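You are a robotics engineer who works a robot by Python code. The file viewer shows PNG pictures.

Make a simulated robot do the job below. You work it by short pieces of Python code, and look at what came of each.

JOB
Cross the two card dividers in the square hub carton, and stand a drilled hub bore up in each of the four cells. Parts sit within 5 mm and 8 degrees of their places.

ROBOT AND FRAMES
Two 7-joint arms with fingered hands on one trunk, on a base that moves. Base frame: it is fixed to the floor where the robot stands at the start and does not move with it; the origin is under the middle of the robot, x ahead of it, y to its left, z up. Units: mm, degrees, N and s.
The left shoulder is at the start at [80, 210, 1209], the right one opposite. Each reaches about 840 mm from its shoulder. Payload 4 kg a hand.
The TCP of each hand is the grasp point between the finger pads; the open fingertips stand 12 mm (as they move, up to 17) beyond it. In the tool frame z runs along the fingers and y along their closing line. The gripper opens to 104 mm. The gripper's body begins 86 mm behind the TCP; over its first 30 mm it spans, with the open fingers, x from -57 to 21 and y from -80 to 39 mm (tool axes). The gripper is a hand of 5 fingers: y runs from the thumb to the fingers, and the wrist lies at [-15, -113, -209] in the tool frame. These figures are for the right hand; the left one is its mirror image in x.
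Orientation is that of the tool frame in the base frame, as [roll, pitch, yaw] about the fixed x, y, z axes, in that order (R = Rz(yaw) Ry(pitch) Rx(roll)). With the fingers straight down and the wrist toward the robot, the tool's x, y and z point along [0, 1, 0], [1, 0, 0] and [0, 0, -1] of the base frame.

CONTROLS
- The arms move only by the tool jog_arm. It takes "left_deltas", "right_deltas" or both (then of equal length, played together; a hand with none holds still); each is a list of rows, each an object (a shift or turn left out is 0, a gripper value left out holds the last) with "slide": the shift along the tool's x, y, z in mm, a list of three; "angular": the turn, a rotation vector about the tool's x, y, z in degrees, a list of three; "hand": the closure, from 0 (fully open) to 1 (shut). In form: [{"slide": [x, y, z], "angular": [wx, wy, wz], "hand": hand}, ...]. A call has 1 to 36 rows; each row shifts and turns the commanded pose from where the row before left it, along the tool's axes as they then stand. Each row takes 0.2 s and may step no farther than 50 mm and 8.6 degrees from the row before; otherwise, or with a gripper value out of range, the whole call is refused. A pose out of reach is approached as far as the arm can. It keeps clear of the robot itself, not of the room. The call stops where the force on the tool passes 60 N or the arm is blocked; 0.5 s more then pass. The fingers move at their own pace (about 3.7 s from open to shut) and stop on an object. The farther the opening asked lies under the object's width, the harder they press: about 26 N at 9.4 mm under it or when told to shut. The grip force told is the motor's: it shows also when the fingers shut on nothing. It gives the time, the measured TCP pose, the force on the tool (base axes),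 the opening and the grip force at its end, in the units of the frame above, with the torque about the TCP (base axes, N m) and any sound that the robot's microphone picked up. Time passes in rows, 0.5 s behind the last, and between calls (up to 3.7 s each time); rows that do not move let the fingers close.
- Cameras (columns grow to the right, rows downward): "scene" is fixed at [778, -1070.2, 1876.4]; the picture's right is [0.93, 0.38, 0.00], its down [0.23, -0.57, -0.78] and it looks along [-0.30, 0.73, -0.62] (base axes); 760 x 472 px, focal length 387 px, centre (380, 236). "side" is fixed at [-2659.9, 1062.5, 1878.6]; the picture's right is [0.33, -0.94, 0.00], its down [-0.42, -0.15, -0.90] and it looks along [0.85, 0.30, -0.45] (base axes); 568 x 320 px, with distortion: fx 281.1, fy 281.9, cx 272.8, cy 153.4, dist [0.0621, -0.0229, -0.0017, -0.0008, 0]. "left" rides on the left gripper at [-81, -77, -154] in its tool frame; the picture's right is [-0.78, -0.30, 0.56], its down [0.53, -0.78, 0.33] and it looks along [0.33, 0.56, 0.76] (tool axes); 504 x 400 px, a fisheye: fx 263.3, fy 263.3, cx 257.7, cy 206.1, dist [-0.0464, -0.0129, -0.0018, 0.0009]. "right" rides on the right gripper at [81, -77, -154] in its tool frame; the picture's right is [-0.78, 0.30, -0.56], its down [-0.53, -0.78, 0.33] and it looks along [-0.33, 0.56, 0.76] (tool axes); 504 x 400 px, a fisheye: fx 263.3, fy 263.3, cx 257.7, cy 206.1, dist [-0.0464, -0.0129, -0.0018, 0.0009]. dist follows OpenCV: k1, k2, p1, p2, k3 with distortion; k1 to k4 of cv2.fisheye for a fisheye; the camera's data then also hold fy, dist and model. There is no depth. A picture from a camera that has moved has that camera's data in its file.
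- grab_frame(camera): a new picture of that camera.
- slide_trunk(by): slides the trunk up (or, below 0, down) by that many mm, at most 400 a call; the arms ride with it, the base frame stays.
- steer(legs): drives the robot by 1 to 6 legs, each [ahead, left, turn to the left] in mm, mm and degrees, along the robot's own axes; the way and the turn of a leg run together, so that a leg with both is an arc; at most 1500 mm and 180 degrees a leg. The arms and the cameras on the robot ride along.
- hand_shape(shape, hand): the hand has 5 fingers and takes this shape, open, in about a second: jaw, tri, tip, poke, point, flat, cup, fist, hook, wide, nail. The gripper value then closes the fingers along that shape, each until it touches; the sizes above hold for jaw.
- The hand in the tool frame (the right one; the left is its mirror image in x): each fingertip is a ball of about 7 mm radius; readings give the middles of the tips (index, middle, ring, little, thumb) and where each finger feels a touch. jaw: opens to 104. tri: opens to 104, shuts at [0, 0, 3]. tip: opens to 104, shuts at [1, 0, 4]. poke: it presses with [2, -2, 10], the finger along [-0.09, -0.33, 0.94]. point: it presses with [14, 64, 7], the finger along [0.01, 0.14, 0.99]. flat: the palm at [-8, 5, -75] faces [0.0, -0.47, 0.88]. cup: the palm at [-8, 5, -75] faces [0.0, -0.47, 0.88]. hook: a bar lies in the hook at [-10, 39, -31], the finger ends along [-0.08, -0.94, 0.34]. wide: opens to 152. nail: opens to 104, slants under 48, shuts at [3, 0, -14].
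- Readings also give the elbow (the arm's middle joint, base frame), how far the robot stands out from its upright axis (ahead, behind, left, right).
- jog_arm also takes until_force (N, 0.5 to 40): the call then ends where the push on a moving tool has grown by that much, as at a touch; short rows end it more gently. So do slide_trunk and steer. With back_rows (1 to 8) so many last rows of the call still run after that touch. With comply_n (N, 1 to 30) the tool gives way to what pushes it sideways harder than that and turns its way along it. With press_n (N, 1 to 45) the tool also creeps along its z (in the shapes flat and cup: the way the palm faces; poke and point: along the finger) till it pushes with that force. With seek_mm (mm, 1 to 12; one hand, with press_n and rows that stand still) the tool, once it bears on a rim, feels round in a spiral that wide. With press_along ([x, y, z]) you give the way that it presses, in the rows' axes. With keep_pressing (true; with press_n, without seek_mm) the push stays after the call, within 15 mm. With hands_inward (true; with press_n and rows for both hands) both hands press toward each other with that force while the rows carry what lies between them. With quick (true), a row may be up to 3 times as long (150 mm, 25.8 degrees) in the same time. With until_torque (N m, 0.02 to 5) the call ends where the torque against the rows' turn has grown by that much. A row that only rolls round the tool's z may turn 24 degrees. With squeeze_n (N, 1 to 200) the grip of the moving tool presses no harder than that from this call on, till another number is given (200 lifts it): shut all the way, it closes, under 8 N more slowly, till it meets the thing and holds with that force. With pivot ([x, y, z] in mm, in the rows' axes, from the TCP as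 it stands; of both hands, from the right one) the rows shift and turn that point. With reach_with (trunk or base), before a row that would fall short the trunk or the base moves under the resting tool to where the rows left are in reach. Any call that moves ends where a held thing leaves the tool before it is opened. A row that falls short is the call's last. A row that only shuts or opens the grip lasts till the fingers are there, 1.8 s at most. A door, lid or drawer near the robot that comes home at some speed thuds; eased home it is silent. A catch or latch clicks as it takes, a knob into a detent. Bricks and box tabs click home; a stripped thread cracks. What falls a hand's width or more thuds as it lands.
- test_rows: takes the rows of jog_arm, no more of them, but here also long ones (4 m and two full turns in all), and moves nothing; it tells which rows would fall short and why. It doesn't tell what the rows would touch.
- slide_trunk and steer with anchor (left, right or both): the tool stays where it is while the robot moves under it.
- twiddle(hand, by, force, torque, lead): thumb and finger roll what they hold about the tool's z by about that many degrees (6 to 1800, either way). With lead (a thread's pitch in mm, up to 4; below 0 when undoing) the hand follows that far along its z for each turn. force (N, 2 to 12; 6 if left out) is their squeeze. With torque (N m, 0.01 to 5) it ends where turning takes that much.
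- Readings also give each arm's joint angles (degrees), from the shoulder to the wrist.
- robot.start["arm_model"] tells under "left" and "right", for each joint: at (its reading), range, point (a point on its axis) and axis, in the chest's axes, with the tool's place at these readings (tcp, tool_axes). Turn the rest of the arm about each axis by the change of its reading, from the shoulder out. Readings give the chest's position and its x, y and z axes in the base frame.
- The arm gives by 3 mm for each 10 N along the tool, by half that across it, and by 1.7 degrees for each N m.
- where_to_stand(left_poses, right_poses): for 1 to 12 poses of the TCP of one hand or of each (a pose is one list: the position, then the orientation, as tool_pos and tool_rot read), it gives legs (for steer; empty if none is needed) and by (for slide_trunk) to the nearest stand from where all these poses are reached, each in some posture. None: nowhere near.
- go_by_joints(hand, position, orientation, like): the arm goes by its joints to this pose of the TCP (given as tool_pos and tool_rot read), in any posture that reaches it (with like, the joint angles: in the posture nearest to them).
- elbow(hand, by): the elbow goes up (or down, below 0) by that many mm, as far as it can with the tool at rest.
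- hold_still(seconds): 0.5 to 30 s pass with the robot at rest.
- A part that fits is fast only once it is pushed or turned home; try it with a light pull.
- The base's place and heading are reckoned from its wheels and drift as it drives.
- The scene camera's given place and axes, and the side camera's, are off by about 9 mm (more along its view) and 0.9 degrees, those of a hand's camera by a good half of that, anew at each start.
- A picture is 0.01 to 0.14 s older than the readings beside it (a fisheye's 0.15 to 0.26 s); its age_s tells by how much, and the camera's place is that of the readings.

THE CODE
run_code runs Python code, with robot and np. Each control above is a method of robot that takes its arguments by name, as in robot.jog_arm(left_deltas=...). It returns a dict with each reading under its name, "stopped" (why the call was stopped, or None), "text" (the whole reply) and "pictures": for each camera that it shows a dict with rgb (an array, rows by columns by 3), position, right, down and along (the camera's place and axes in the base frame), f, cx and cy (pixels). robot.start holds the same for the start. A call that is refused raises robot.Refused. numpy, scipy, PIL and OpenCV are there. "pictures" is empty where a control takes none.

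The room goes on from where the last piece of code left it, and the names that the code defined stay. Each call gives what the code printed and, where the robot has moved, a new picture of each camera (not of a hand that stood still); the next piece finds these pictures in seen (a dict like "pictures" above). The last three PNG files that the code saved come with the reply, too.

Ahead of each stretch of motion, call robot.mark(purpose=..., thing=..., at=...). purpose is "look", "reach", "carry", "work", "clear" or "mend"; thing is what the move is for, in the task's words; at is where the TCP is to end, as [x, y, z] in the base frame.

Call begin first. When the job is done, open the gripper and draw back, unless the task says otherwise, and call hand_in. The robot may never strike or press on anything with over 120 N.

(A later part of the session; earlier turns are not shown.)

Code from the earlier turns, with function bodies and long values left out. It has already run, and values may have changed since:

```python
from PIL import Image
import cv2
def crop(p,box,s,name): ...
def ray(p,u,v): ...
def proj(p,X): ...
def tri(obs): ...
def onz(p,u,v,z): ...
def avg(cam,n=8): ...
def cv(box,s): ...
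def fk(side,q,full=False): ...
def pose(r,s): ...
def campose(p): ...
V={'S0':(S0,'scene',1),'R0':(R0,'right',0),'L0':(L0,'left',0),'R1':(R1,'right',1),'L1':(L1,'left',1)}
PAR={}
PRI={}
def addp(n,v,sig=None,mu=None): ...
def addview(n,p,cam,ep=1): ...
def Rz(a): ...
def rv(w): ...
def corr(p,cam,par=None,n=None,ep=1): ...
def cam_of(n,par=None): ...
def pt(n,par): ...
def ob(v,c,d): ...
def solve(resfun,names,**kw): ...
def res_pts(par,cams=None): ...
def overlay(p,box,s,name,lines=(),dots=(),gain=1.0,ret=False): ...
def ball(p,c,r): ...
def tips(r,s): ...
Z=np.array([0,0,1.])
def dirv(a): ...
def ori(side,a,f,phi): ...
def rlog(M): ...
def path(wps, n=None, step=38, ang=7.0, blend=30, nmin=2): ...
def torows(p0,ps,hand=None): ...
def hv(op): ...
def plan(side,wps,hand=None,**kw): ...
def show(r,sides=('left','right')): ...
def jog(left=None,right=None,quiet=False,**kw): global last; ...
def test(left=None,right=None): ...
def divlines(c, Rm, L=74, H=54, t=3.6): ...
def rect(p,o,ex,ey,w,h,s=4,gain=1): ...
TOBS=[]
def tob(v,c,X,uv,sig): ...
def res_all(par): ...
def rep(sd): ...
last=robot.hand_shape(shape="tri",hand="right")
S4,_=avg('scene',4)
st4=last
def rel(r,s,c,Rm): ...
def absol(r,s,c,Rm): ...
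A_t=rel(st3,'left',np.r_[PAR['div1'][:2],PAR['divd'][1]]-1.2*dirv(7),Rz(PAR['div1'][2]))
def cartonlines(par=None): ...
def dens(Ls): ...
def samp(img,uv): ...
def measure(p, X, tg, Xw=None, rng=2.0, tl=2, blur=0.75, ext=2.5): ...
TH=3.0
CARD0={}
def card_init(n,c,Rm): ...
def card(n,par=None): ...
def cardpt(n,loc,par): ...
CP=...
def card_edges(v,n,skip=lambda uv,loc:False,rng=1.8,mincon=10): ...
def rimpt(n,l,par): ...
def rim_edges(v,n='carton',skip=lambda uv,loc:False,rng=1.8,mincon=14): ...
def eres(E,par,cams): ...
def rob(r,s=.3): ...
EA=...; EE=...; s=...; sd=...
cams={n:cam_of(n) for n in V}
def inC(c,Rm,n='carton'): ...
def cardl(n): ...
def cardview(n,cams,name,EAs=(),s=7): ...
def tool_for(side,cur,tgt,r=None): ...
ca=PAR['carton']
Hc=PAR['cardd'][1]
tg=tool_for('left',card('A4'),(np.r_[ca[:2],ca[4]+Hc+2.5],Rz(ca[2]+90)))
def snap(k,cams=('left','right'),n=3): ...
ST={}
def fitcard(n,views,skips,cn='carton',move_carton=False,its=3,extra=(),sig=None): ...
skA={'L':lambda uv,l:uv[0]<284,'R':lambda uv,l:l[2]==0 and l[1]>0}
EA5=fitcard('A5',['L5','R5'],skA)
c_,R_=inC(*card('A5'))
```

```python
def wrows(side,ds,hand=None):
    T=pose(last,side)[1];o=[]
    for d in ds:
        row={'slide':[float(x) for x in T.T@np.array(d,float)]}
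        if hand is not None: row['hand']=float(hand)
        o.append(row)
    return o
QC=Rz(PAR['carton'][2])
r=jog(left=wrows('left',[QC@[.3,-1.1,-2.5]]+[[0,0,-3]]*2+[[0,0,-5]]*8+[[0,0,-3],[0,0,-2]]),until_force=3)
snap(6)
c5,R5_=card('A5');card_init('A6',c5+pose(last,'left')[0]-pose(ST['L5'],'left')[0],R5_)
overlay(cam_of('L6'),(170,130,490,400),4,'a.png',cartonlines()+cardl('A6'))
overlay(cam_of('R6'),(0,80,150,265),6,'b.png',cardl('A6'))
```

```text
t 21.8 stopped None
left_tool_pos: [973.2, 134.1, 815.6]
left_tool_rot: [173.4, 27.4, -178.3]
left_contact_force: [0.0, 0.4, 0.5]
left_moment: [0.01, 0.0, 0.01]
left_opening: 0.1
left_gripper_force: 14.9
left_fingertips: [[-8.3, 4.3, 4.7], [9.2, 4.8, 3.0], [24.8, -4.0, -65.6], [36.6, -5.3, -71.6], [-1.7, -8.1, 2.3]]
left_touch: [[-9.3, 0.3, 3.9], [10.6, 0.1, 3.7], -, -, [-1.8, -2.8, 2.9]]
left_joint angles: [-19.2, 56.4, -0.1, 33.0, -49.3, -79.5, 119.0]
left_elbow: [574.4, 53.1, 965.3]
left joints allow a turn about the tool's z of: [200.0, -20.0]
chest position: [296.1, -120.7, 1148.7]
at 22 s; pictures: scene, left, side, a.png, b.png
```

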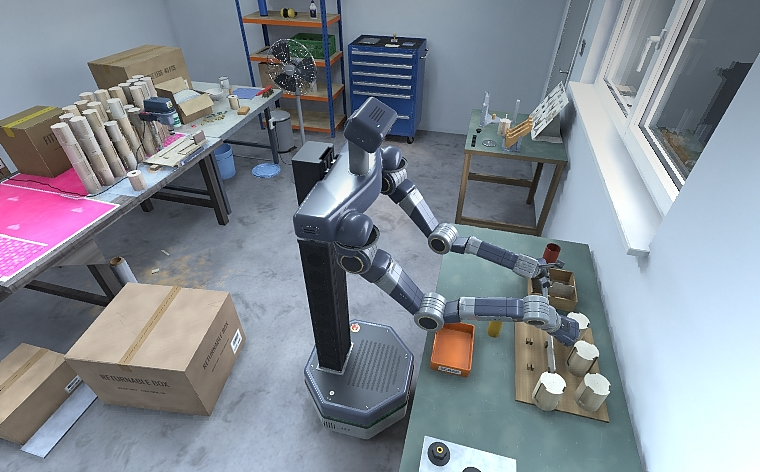

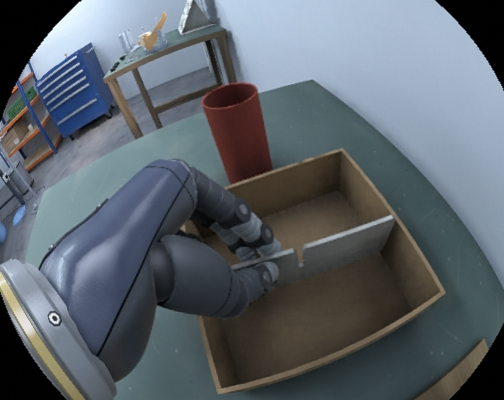

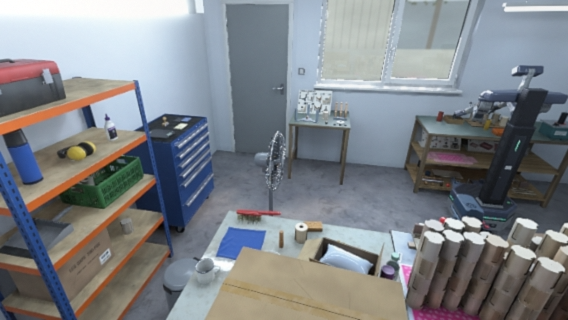

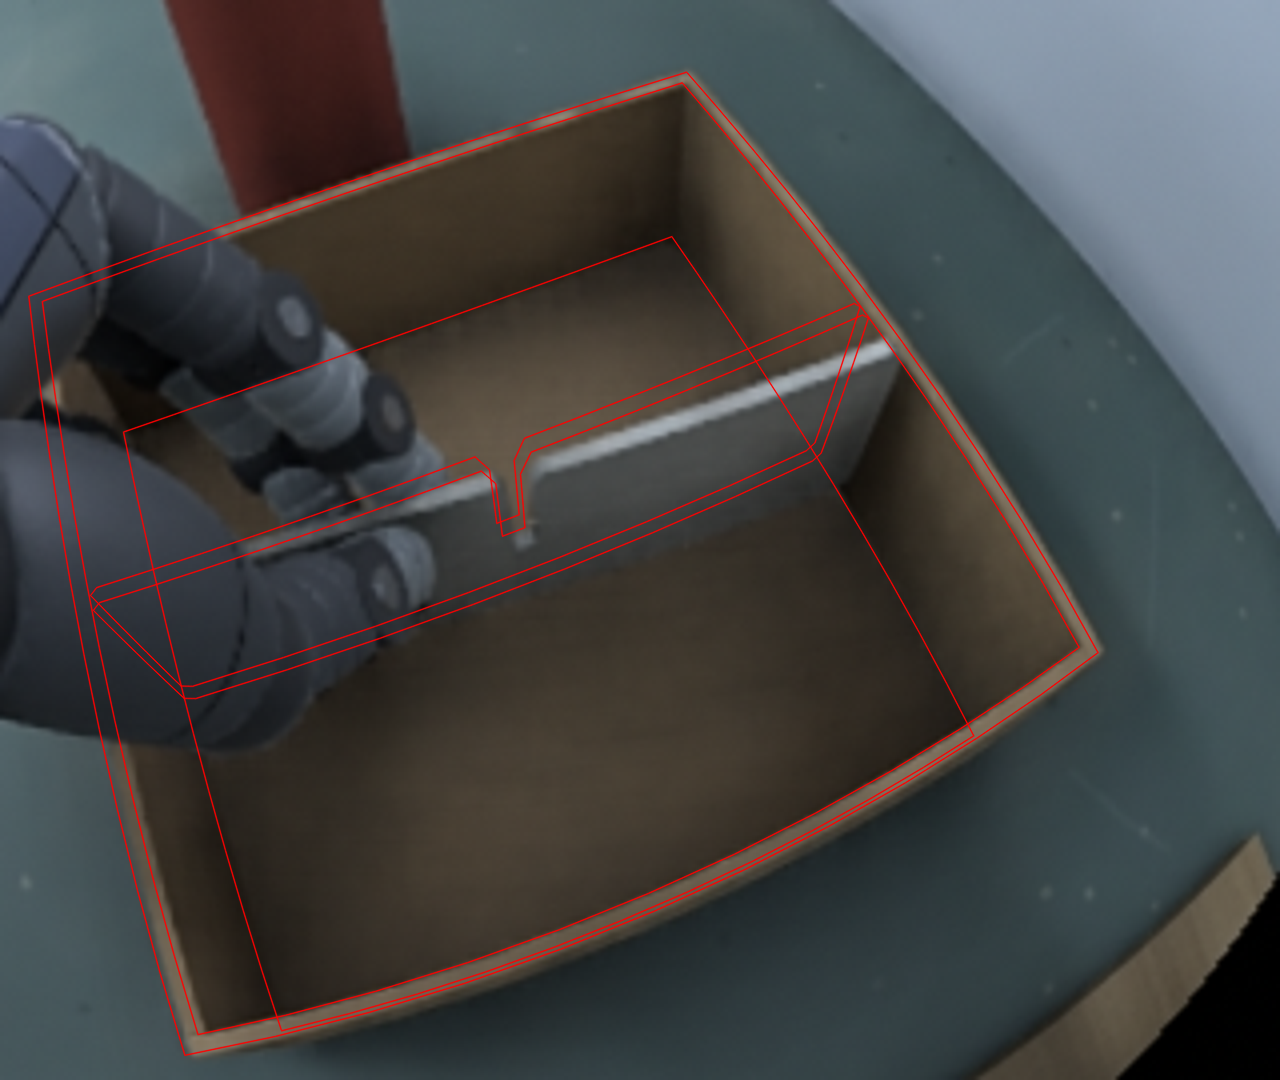

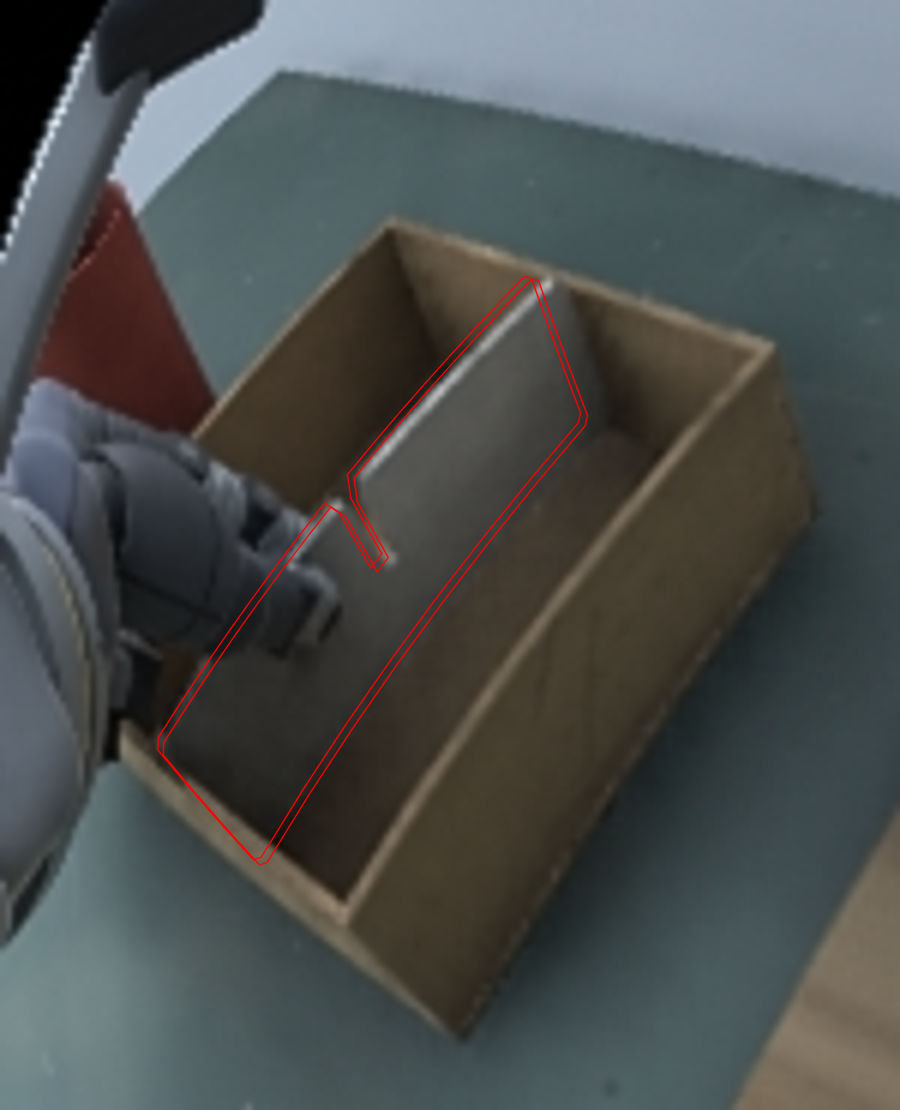

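```python
def fit_carton(n,prev,views,rng0=3):
    addp(n,list(PAR[prev][:3]),[5,5,3])
    for it in range(3):
        EE=[E for E in [rim_edges(v,n,rng=rng0 if it==0 else 1.8) for v in views] if len(E[2])]
        def f(par):
            cams={v:cam_of(v,par) for v in views}
            return np.concatenate([rob(eres(E,par,cams),.8 if it==0 else .3) for E in EE])
        s,sd=solve(f,[n]+['n_'+v for v in views if 'n_'+v in PAR])
    cams={v:cam_of(v) for v in views}
    print(n,PAR[n],sd[n],[(E[0],len(E[2]),round(float(np.median(abs(eres(E,PAR,cams)))),2)) for E in EE])
def cartonlines(n='carton'):
    c=PAR[n];b=PAR['carton'];out=[]
    for h,z in ((b[3]+1.5,b[4]),(b[3]-1.5,b[4]),(b[3]-1.5,PAR['zt'][0]+3)):
        q=[Rz(c[2])@[a*h,b_*h,0]+[c[0],c[1],z] for a,b_ in ((1,1),(1,-1),(-1,-1),(-1,1),(1,1))]
        out.append(np.vstack([np.linspace(q[i],q[i+1],12) for i in range(4)]))
    return out
fit_carton('C6','carton',['L6','R6'])
def fit_cp(n,CP):
    cams={v:cam_of(v) for v,_,_ in CP}
    s,sd=solve(lambda par:np.concatenate([(proj(cams[v],cardpt(n,l,par))[0]-uv)/.6 for v,uv,l in CP]),[n]);print(s.fun[:2*len(CP)]*.6)
cL=cv((170,130),4);cR=cv((0,80),6)
fit_cp('A6',[('L6',cL(886,347),(0,-1,0,2.5,0)),('L6',cL(514,476),(0,0,0,0,0)),('L6',cL(524,540),(0,0,-.5,0,0)),('R6',cR(550,283),(0,-1,0,2.5,0)),('R6',cR(352,487),(0,0,0,0,0)),('R6',cR(392,559),(0,0,-.5,0,0))])
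EA6=fitcard('A6',['L6','R6'],{'L':skA['L'],'R':lambda uv,l:(l[2]==0 and l[1]>0) or l[1]>.7},'C6',True)
c_,R_=inC(*card('A6'),'C6');print(c_,np.degrees(R_))
cardview('A6',[(v,cam_of(v)) for v in ('L6','R6')],'a.png',EA6,6)
overlay(cam_of('R6'),(0,130,90,250),10,'b.png',[ball(cam_of('R6'),x,7) for x in tips(last,'left')],gain=2)
print([inC(x,np.eye(3),'C6')[0] for x in tips(last,'left')])
p,_=avg('side',4);overlay(p,(450,85,520,140),14,'c.png',gain=1.3)
```

```text
C6 [1000.29  134.92    5.79] [0.42 0.38 0.1 ] [('L6', 52, 0.06), ('R6', 38, 0.08)]
[ 0.38 -0.3   0.51 -0.31 -0.39  0.09  0.21 -0.11 -0.25  0.84 -0.32  0.65]
[('L6', 30, 0.1), ('R6', 30, 0.16), ('L6', 52, 0.05), ('R6', 38, 0.1)]
A6 [-5.04 -0.06  1.45 -1.36 -1.71 -5.11] [0.61 0.83 0.71 0.72 0.24 0.49]
n_L6 [-0.    0.02 -0.18  0.   -0.   -0.01] [0.35 0.31 0.26 0.06 0.07 0.07]
n_R6 [-0.14 -0.03  0.07 -0.02  0.   -0.01] [0.36 0.34 0.37 0.06 0.06 0.07]
C6 [1000.24  134.92    5.79] [0.42 0.38 0.1 ]
[ -1.6   -3.47 824.64] [[  5.35 -57.01  -1.88]
 [ 57.02   5.4   -1.54]
 [  1.71  -1.73  57.24]]
[array([-17.38,   6.05, 815.71]), array([-33.65,   7.51, 809.21]), array([-79.47,  -5.88, 861.63]), array([-92.73,  -6.92, 861.36]), array([-24.56,  -6.07, 813.53])]
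at 22 s; pictures: a.png, b.png, c.png
```

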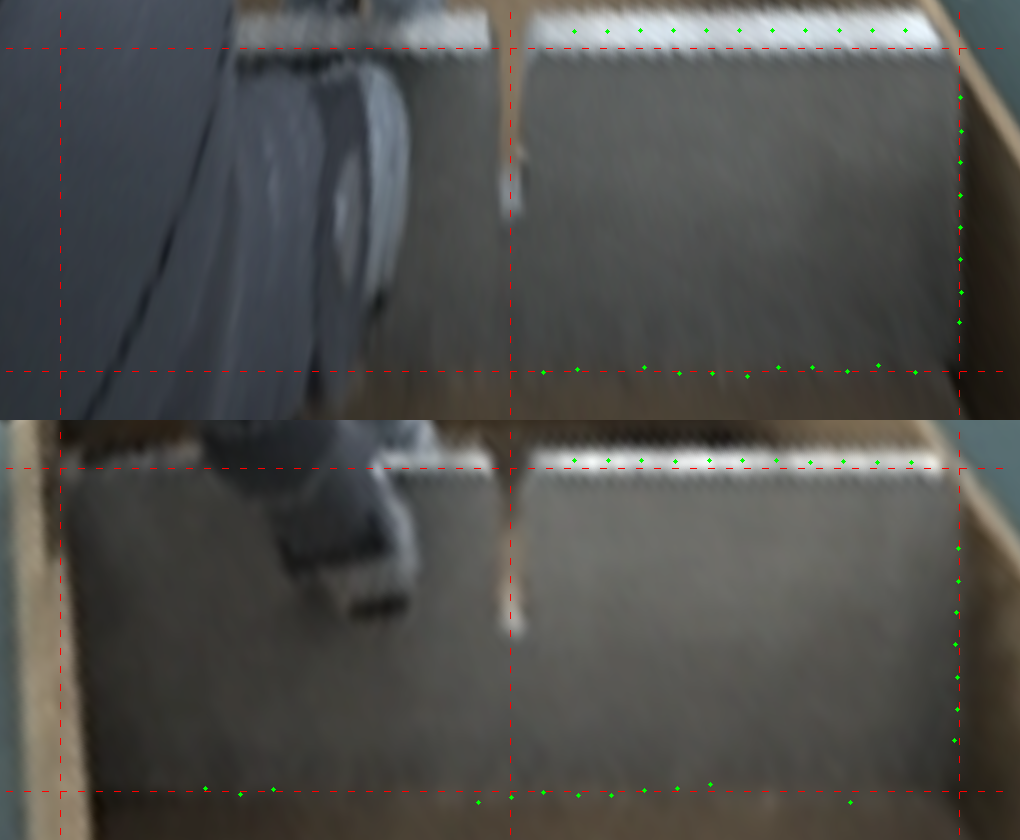

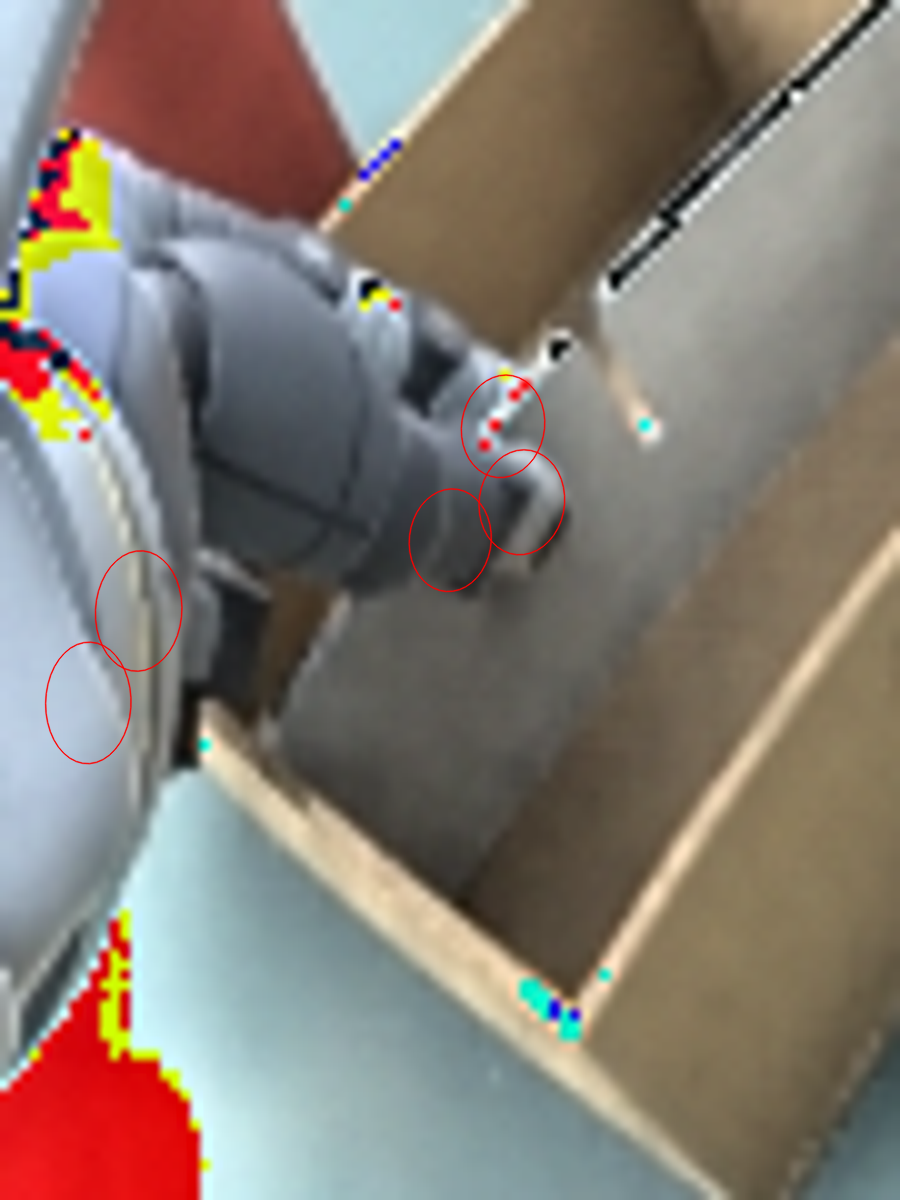

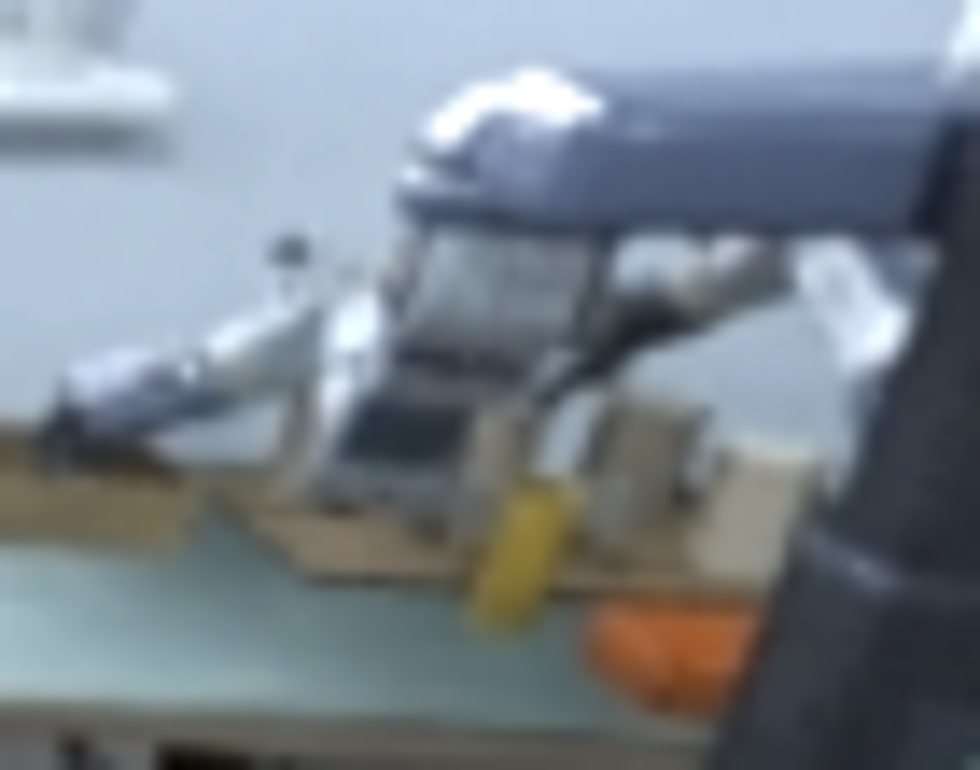

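```python
def width(p,X,tg,wd):
    o=[(measure(p,X,tg,wd*w,rng=1.5,tl=4,ext=2.5+(3.5-w)*.6),w) for w in np.arange(2.2,5,.1)]
    o=[(m[3],w) for m,w in o if m];return round(min(o)[1],1) if o else None
p=cam_of('L6');Q=Rz(PAR['C6'][2])
print('rim',[width(p,rimpt('C6',np.array([l]),PAR)[0],Q[:,ax],Q[:,1-ax]) for l,ax in (((-.5,-1),0),((0,-1),0),((.5,-1),0),((1,-.7),1),((1,-.4),1),((1,.5),1),((-1,-.7),1),((-1,-.55),1))])
c6,R6_=card('A6');print('card',[width(p,cardpt('A6',(0,f,0,0,0),PAR)[0],R6_[:,1],R6_[:,0]) for f in (-.25,-.4,-.6,-.8)])
ca=PAR['C6']
tg=tool_for('left',card('A6'),(np.r_[ca[:2],822.5]-0.8*Q[:,0],Rz(ca[2]+90)))
r=jog(left=plan('left',[tg],n=4),until_force=3)
snap(7)
fit_carton('C7','C6',['L7','R7'])
card_init('A7',*absol(last,'left',*rel(ST['L6'],'left',*card('A6'))))
skA2={'L':skA['L'],'R':lambda uv,l:(l[2]==0 and l[1]>0) or l[1]>.7}
EA=fitcard('A7',['L7','R7'],skA2,'C7',True)
c_,R_=inC(*card('A7'),'C7');print(c_,np.degrees(R_))
overlay(cam_of('L7'),(170,130,490,400),4,'a.png',cartonlines('C7')+cardl('A7'))
overlay(cam_of('R7'),(0,80,150,265),6,'b.png',cardl('A7'))
```

```text
rim [np.float64(3.5), np.float64(3.5), np.float64(3.5), np.float64(3.3), np.float64(3.4), np.float64(3.4), np.float64(3.1), np.float64(3.3)]
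card [np.float64(3.2), np.float64(3.2), np.float64(3.3), np.float64(3.2)]
t 23.0 stopped None
left_tool_pos: [972.7, 135.1, 815.6]
left_tool_rot: [175.2, 25.4, -172.1]
left_contact_force: [0.7, 0.2, -0.5]
left_moment: [0.02, -0.01, 0.01]
left_opening: 0.2
left_gripper_force: 15.2
left_fingertips: [[-8.3, 4.3, 4.7], [9.2, 4.8, 3.0], [24.8, -4.0, -65.6], [36.6, -5.3, -71.6], [-1.7, -8.1, 2.3]]
left_touch: [[-9.1, 0.5, 4.5], [9.6, -0.2, 3.6], -, -, [-0.9, -2.9, 3.1]]
left_joint angles: [-19.3, 62.9, 1.2, 22.4, -48.9, -81.4, 124.4]
left_elbow: [592.5, 46.9, 997.8]
left joints allow a turn about the tool's z of: [200.0, -10.0]
chest position: [296.2, -120.7, 1148.7]
C7 [1000.69  135.27    6.33] [0.43 0.39 0.11] [('L7', 52, 0.1), ('R7', 38, 0.21)]
[('L7', 34, 0.08), ('R7', 39, 0.19), ('L7', 52, 0.1), ('R7', 38, 0.2)]
A7 [ 0.26 -1.68 -1.45  1.13  0.28  1.22] [0.56 0.95 0.66 0.7  0.23 0.45]
n_L7 [-0.21 -0.17 -0.53  0.07  0.    0.04] [0.35 0.31 0.25 0.06 0.07 0.08]
n_R7 [-0.08 -0.21 -0.01  0.05  0.01 -0.04] [0.36 0.34 0.37 0.07 0.06 0.07]
C7 [1000.67  135.31    6.33] [0.42 0.39 0.11]
[ -0.1    0.16 822.39] [[ -0.69 -57.28   1.35]
 [ 57.29  -0.69   0.25]
 [ -0.23   1.35  57.28]]
at 23 s; pictures: scene, left, side, a.png, b.png
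```

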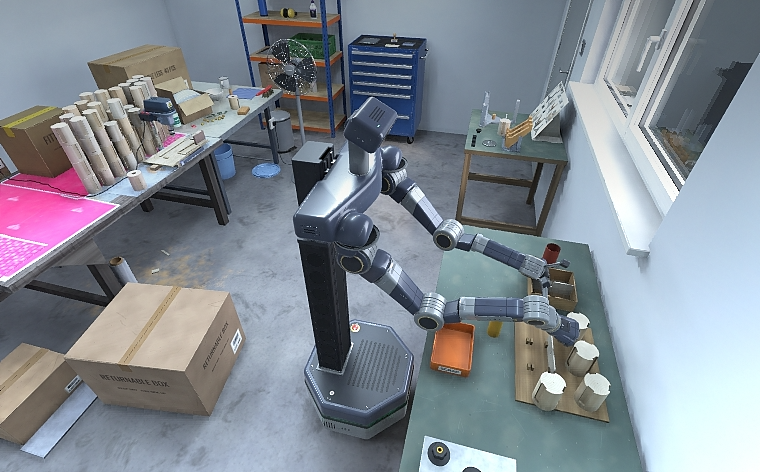

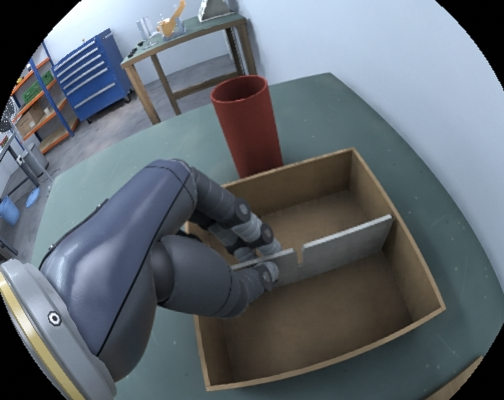

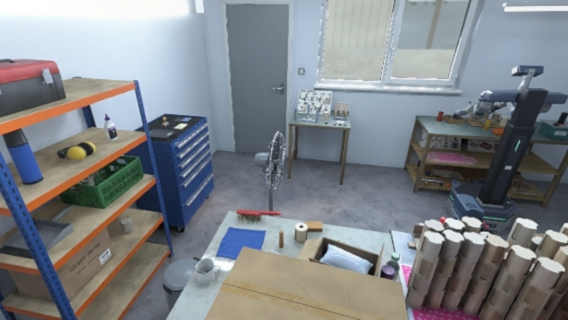

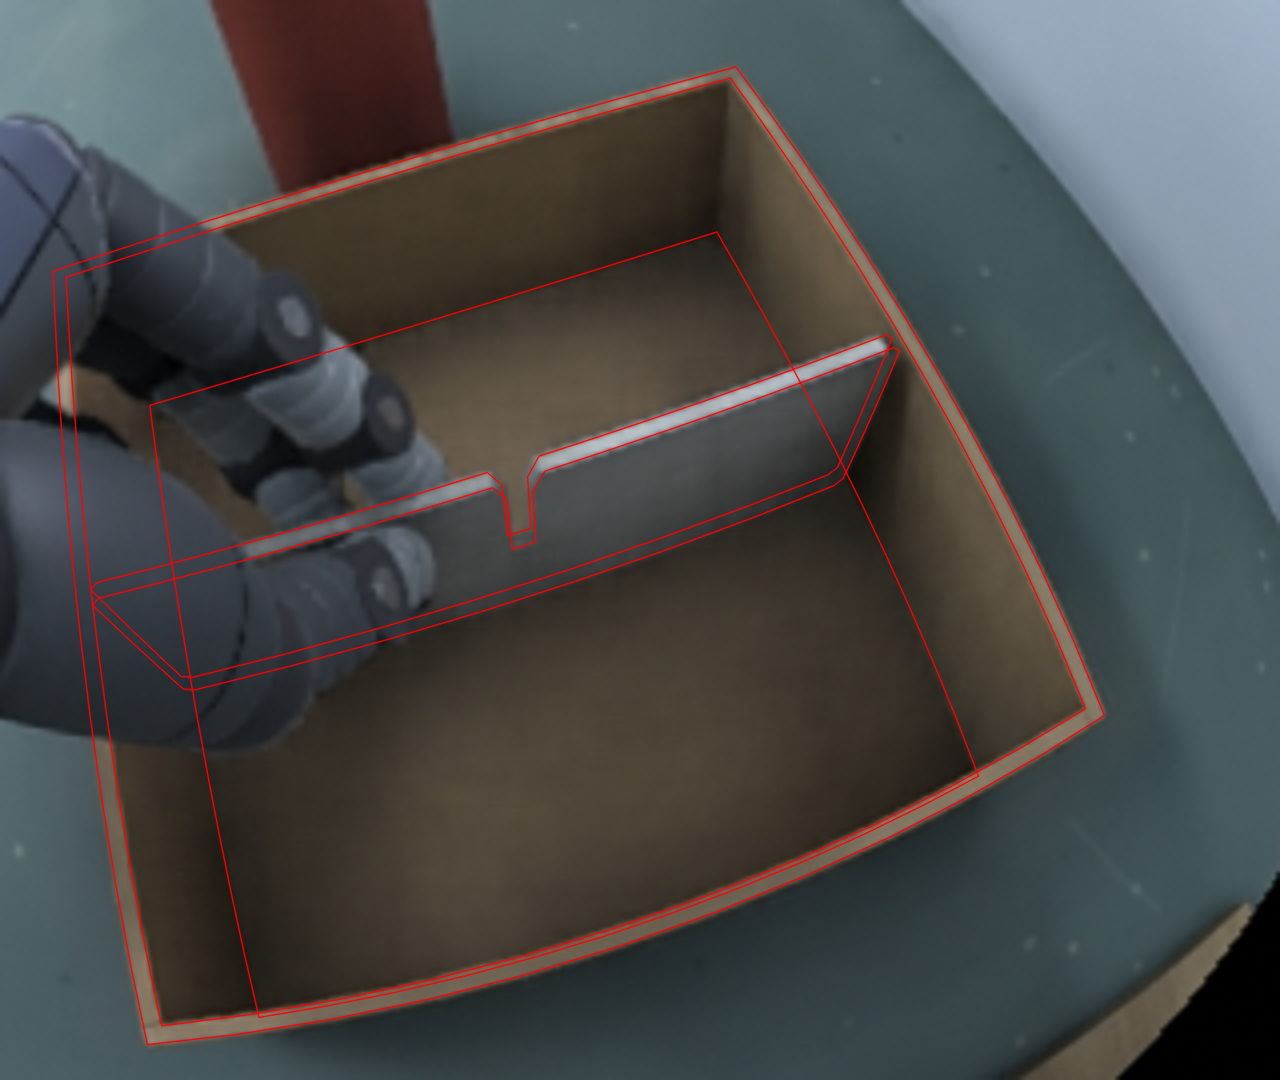

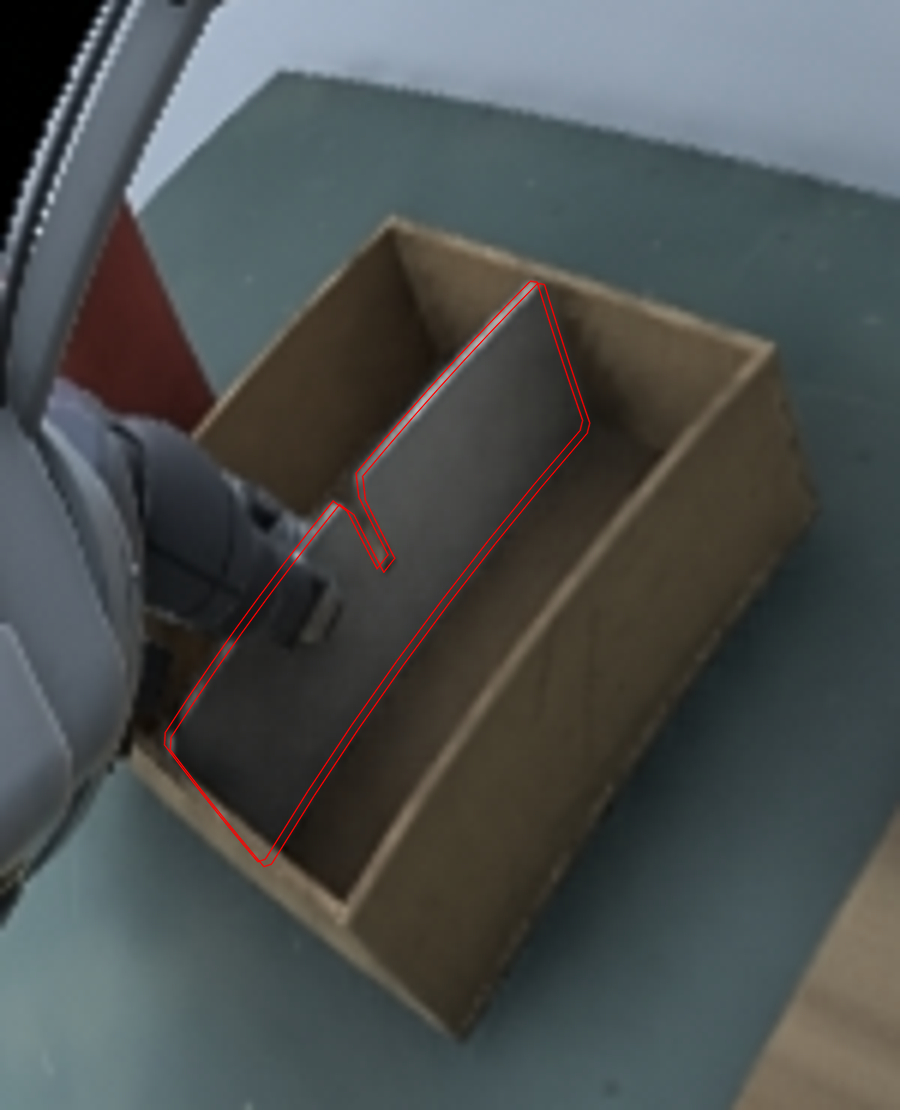

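```python
r=jog(left=wrows('left',[[0,0,-.6]]*7),until_force=2)
snap(8)
fit_carton('C8','C7',['L8','R8'])
c7,R7_=card('A7');card_init('A8',c7-2*Z,R7_)
EA=fitcard('A8',['L8','R8'],skA2,'C8',True)
c_,R_=inC(*card('A8'),'C8');print(c_,np.degrees(R_))
cardview('A8',[(v,cam_of(v)) for v in ('L8','R8')],'a.png',EA,6)
```

```text
t 24.7 stopped None
left_tool_pos: [973.9, 134.9, 811.7]
left_tool_rot: [175.2, 25.4, -172.1]
left_contact_force: [-0.8, -0.1, 1.7]
left_moment: [-0.02, -0.01, 0.03]
left_opening: 0.2
left_gripper_force: 15.2
left_fingertips: [[-9.7, 3.9, 3.7], [9.2, 4.8, 3.0], [24.8, -4.0, -65.6], [36.6, -5.3, -71.6], [-1.7, -8.1, 2.3]]
left_touch: [[-9.3, 0.2, 2.9], [10.6, -0.3, 3.4], -, -, [-1.4, -3.2, 2.5]]
left_joint angles: [-19.3, 62.7, 1.1, 22.2, -48.9, -81.1, 124.7]
left_elbow: [593.8, 47.5, 993.5]
left joints allow a turn about the tool's z of: [200.0, -10.0]
chest position: [295.8, -120.8, 1148.8]
C8 [1000.41  135.45    5.7 ] [0.42 0.39 0.11] [('L8', 54, 0.1), ('R8', 41, 0.05)]
[('L8', 33, 0.11), ('R8', 38, 0.33), ('L8', 54, 0.09), ('R8', 41, 0.1)]
A8 [-0.21  1.39  0.76 -1.13 -0.73 -0.16] [0.57 0.96 0.69 0.74 0.23 0.46]
n_L8 [-0.    0.39  0.09 -0.03 -0.01  0.01] [0.35 0.31 0.25 0.06 0.07 0.08]
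n_R8 [-0.16 -0.25 -0.04  0.02  0.01  0.01] [0.36 0.34 0.37 0.06 0.06 0.07]
C8 [1000.42  135.51    5.7 ] [0.42 0.39 0.11]
[ -1.23  -0.3  821.18] [[ -1.16 -57.28   0.23]
 [ 57.28  -1.16  -0.49]
 [  0.49   0.22  57.29]]
at 25 s; pictures: scene, left, side, a.png
```

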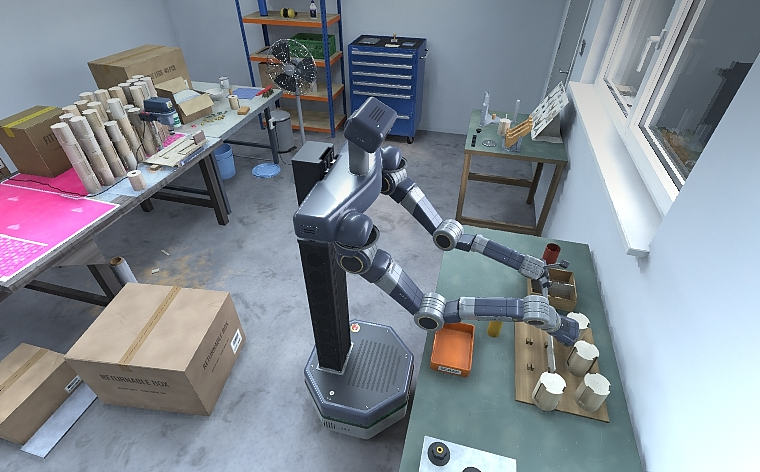

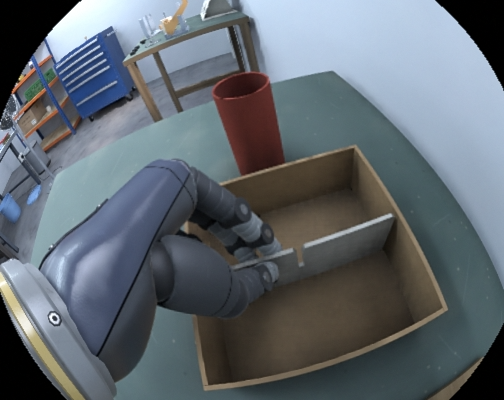

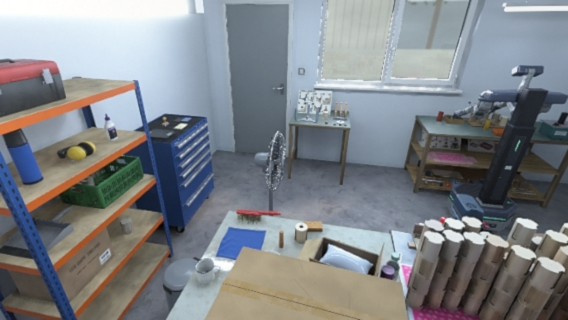

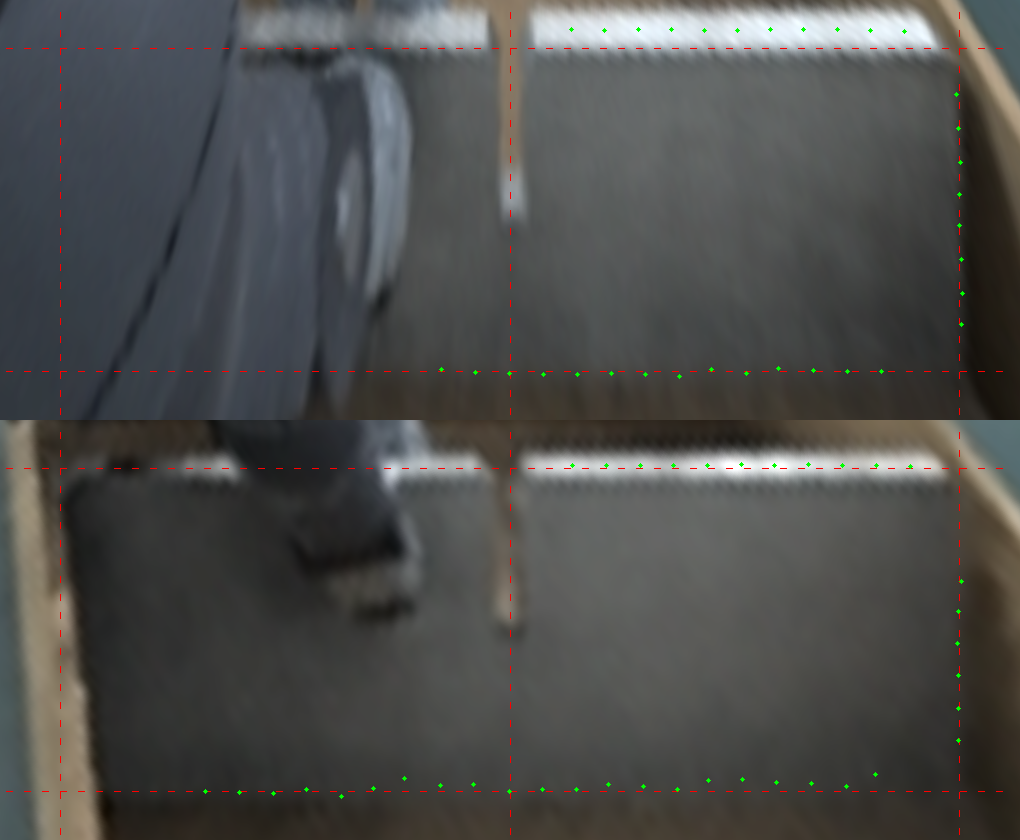

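```python
robot.mark(purpose="clear",thing="first card divider",at=[974,135,870])
r=jog(left=[{'hand':hv(14)}])
snap(9)
c8,R8_=card('A8');card_init('A9',np.r_[c8[:2],819.8],Rz(PAR['C8'][2]+91))
fit_carton('C9','C8',['L9','R9'])
EA=fitcard('A9',['L9','R9'],skA2,'C9',True,sig=[5,3,.7,.1,5,5])
c_,R_=inC(*card('A9'),'C9');print(c_,np.degrees(R_))
overlay(cam_of('L9'),(170,130,490,400),4,'a.png')
overlay(cam_of('R9'),(0,80,150,265),6,'b.png',cardl('A9'))
print([inC(x,np.eye(3),'C9')[0] for x in tips(last,'left')])
```

```text
t 26.2 stopped None
left_tool_pos: [972.9, 135.4, 810.1]
left_tool_rot: [175.2, 25.4, -172.1]
left_contact_force: [-0.5, 0.6, 0.5]
left_mean force: [-0.23, -0.16, 0.75]
left_moment: [0.01, 0.02, 0.0]
left_opening: 15.3
left_gripper_force: 0.1
left_fingertips: [[-9.0, 14.1, 4.0], [8.2, 14.7, 4.2], [24.2, -5.4, -57.1], [36.7, -8.5, -64.0], [0.0, -15.6, 2.9]]
left_joint angles: [-19.2, 62.6, 1.1, 22.1, -48.9, -81.1, 124.7]
left_elbow: [593.8, 47.5, 993.5]
left joints allow a turn about the tool's z of: [200.0, -10.0]
chest position: [296.2, -120.7, 1148.7]
C9 [999.34 134.67   5.75] [0.42 0.38 0.11] [('L9', 52, 0.09), ('R9', 38, 0.05)]
[('L9', 34, 0.16), ('R9', 32, 0.32), ('L9', 52, 0.07), ('R9', 38, 0.08)]
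A9 [ 0.25  0.93  0.31  0.    0.12 -0.05] [0.51 0.57 0.5  0.1  0.24 0.28]
n_L9 [ 0.22  0.16  0.12 -0.01  0.02  0.  ] [0.35 0.31 0.25 0.06 0.07 0.08]
n_R9 [-0.14  0.09 -0.05 -0.03  0.   -0.05] [0.36 0.34 0.37 0.06 0.06 0.07]
C9 [999.34 134.7    5.75] [0.42 0.38 0.11]
[ -1.02   0.63 820.11] [[ -0.9  -57.29   0.  ]
 [ 57.29  -0.9    0.12]
 [ -0.12   0.    57.3 ]]
[array([-17.45,  18.07, 811.43]), array([-32.94,  18.1 , 803.91]), array([-71.9 ,  -8.54, 850.71]), array([-85.88, -12.73, 851.33]), array([-23.87, -11.88, 806.31])]
at 26 s; pictures: scene, left, side, a.png, b.png
```

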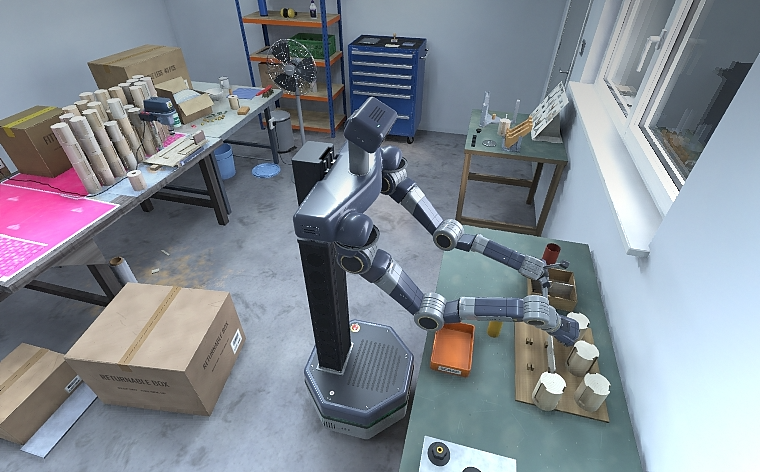

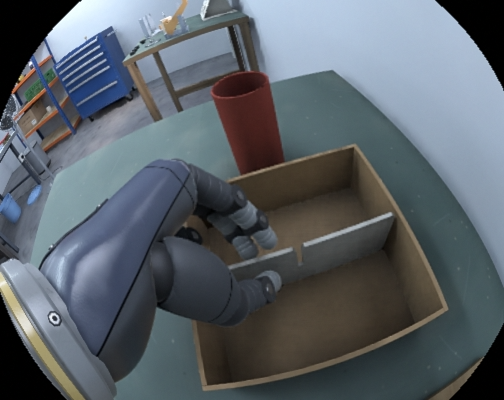

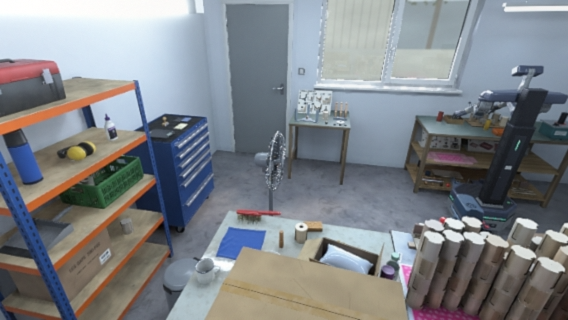

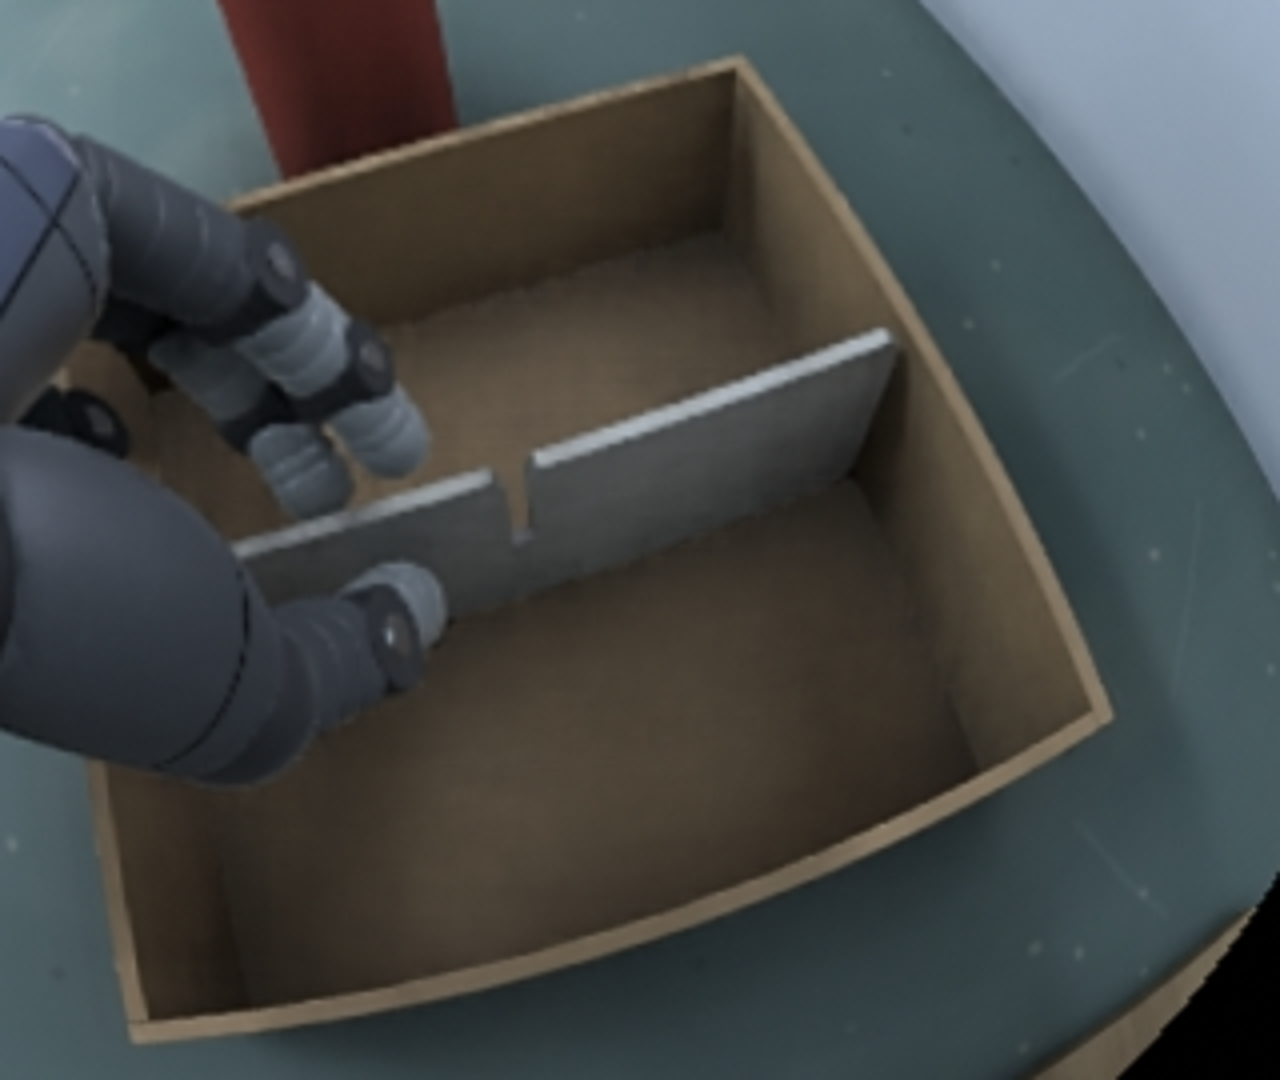

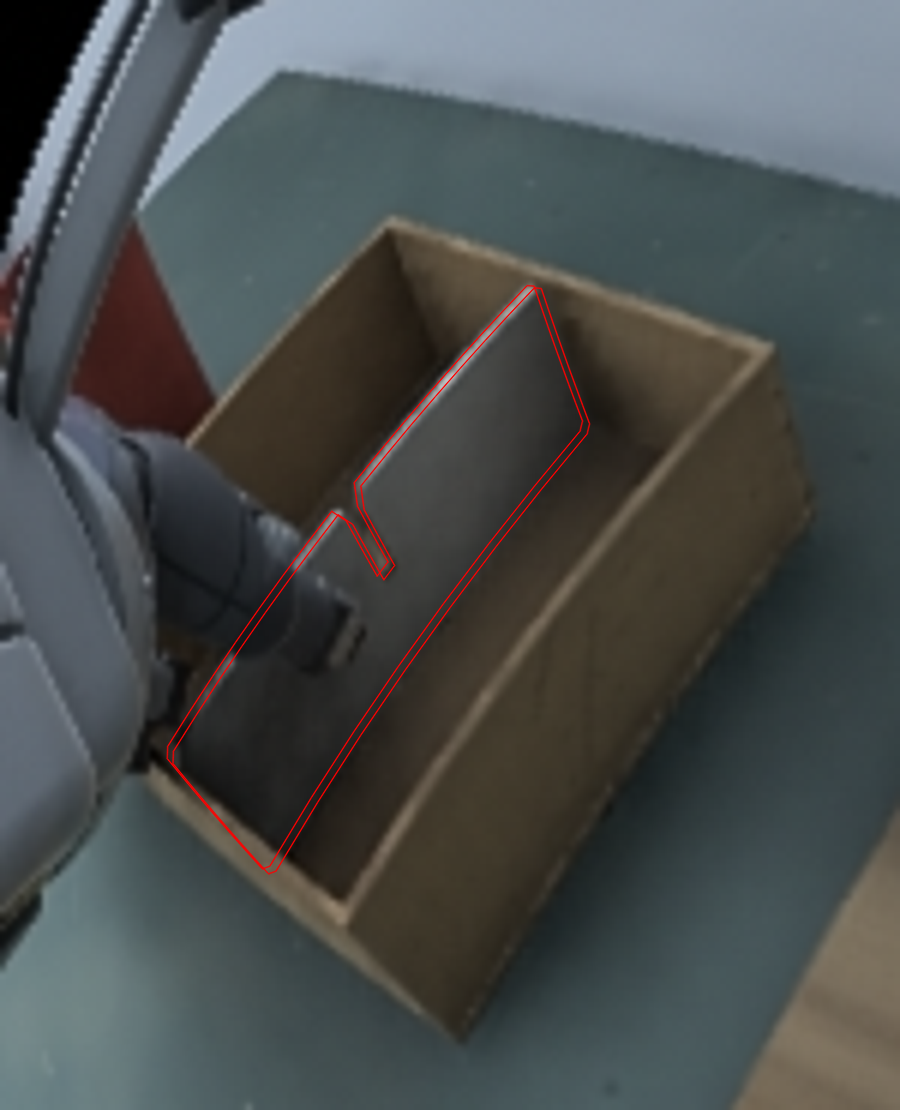

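```python
def addview(n,p,cam,ep=1):
    V[n]=(p,cam,ep)
    if cam!='scene': addp('n_'+n,[0]*6,[.6,.6,.6,.13,.13,.13])
d2=PAR['div2'];vd2=dirv(d2[2]+90);RB=ori('right',-Z,vd2,25);PB=np.r_[d2[:2],0]+25*vd2+1.0*dirv(d2[2])
t,T=pose(last,'left')
robot.mark(purpose="reach",thing="second card divider",at=[float(PB[0]),float(PB[1]),817])
lr=plan('left',[(t+Z*55-1.5*vd2,T)],n=6)+[{}]
rr=plan('right',[(PB+Z*817,RB)],hand=hv(14),n=6)+[{'hand':1.0}]
r=jog(lr,rr,squeeze_n=18)
snap(10)
overlay(cam_of('R10'),(0,50,420,380),3,'a.png',dens(divlines(np.r_[PAR['div2'][:2],PAR['divd'][1]],Rz(PAR['div2'][2]),75,54,3)))
```

```text
t 29.5 stopped None
left_tool_pos: [971.5, 132.3, 864.1]
left_tool_rot: [175.2, 25.4, -172.1]
left_contact_force: [-0.5, -0.4, -0.2]
left_moment: [0.02, -0.01, 0.0]
left_opening: 15.3
left_gripper_force: 0.0
left_fingertips: [[-9.0, 14.1, 4.0], [8.2, 14.7, 4.2], [25.3, -7.5, -55.2], [36.9, -9.0, -61.4], [0.0, -15.6, 2.9]]
left_joint angles: [-19.5, 63.8, 1.2, 30.5, -48.3, -87.5, 117.7]
left_elbow: [594.4, 46.7, 1000.9]
right_tool_pos: [1009.7, -159.5, 817.4]
right_tool_rot: [-180.0, -25.1, 97.3]
right_contact_force: [0.3, -0.1, -0.2]
right_moment: [0.06, -0.01, 0.02]
right_opening: 0.2
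right_gripper_force: 18.3
right_fingertips: [[7.4, 5.0, 3.8], [-8.9, 4.9, 3.0], [-24.7, -7.3, -62.2], [-36.1, -7.2, -68.4], [0.1, -7.0, 2.0]]
right_touch: [[7.8, -0.3, 4.0], [-8.7, 1.9, 3.7], -, -, [0.0, -2.2, 2.4]]
right_joint angles: [1.1, 49.4, 5.1, 49.1, 21.6, -62.2, -0.2]
right_elbow: [614.1, -288.7, 938.4]
left joints allow a turn about the tool's z of: [200.0, -20.0]
right joints allow a turn about the tool's z of: [70.0, -50.0]
chest position: [296.2, -120.6, 1148.7]
at 29 s; pictures: scene, right, left, side, a.png
```

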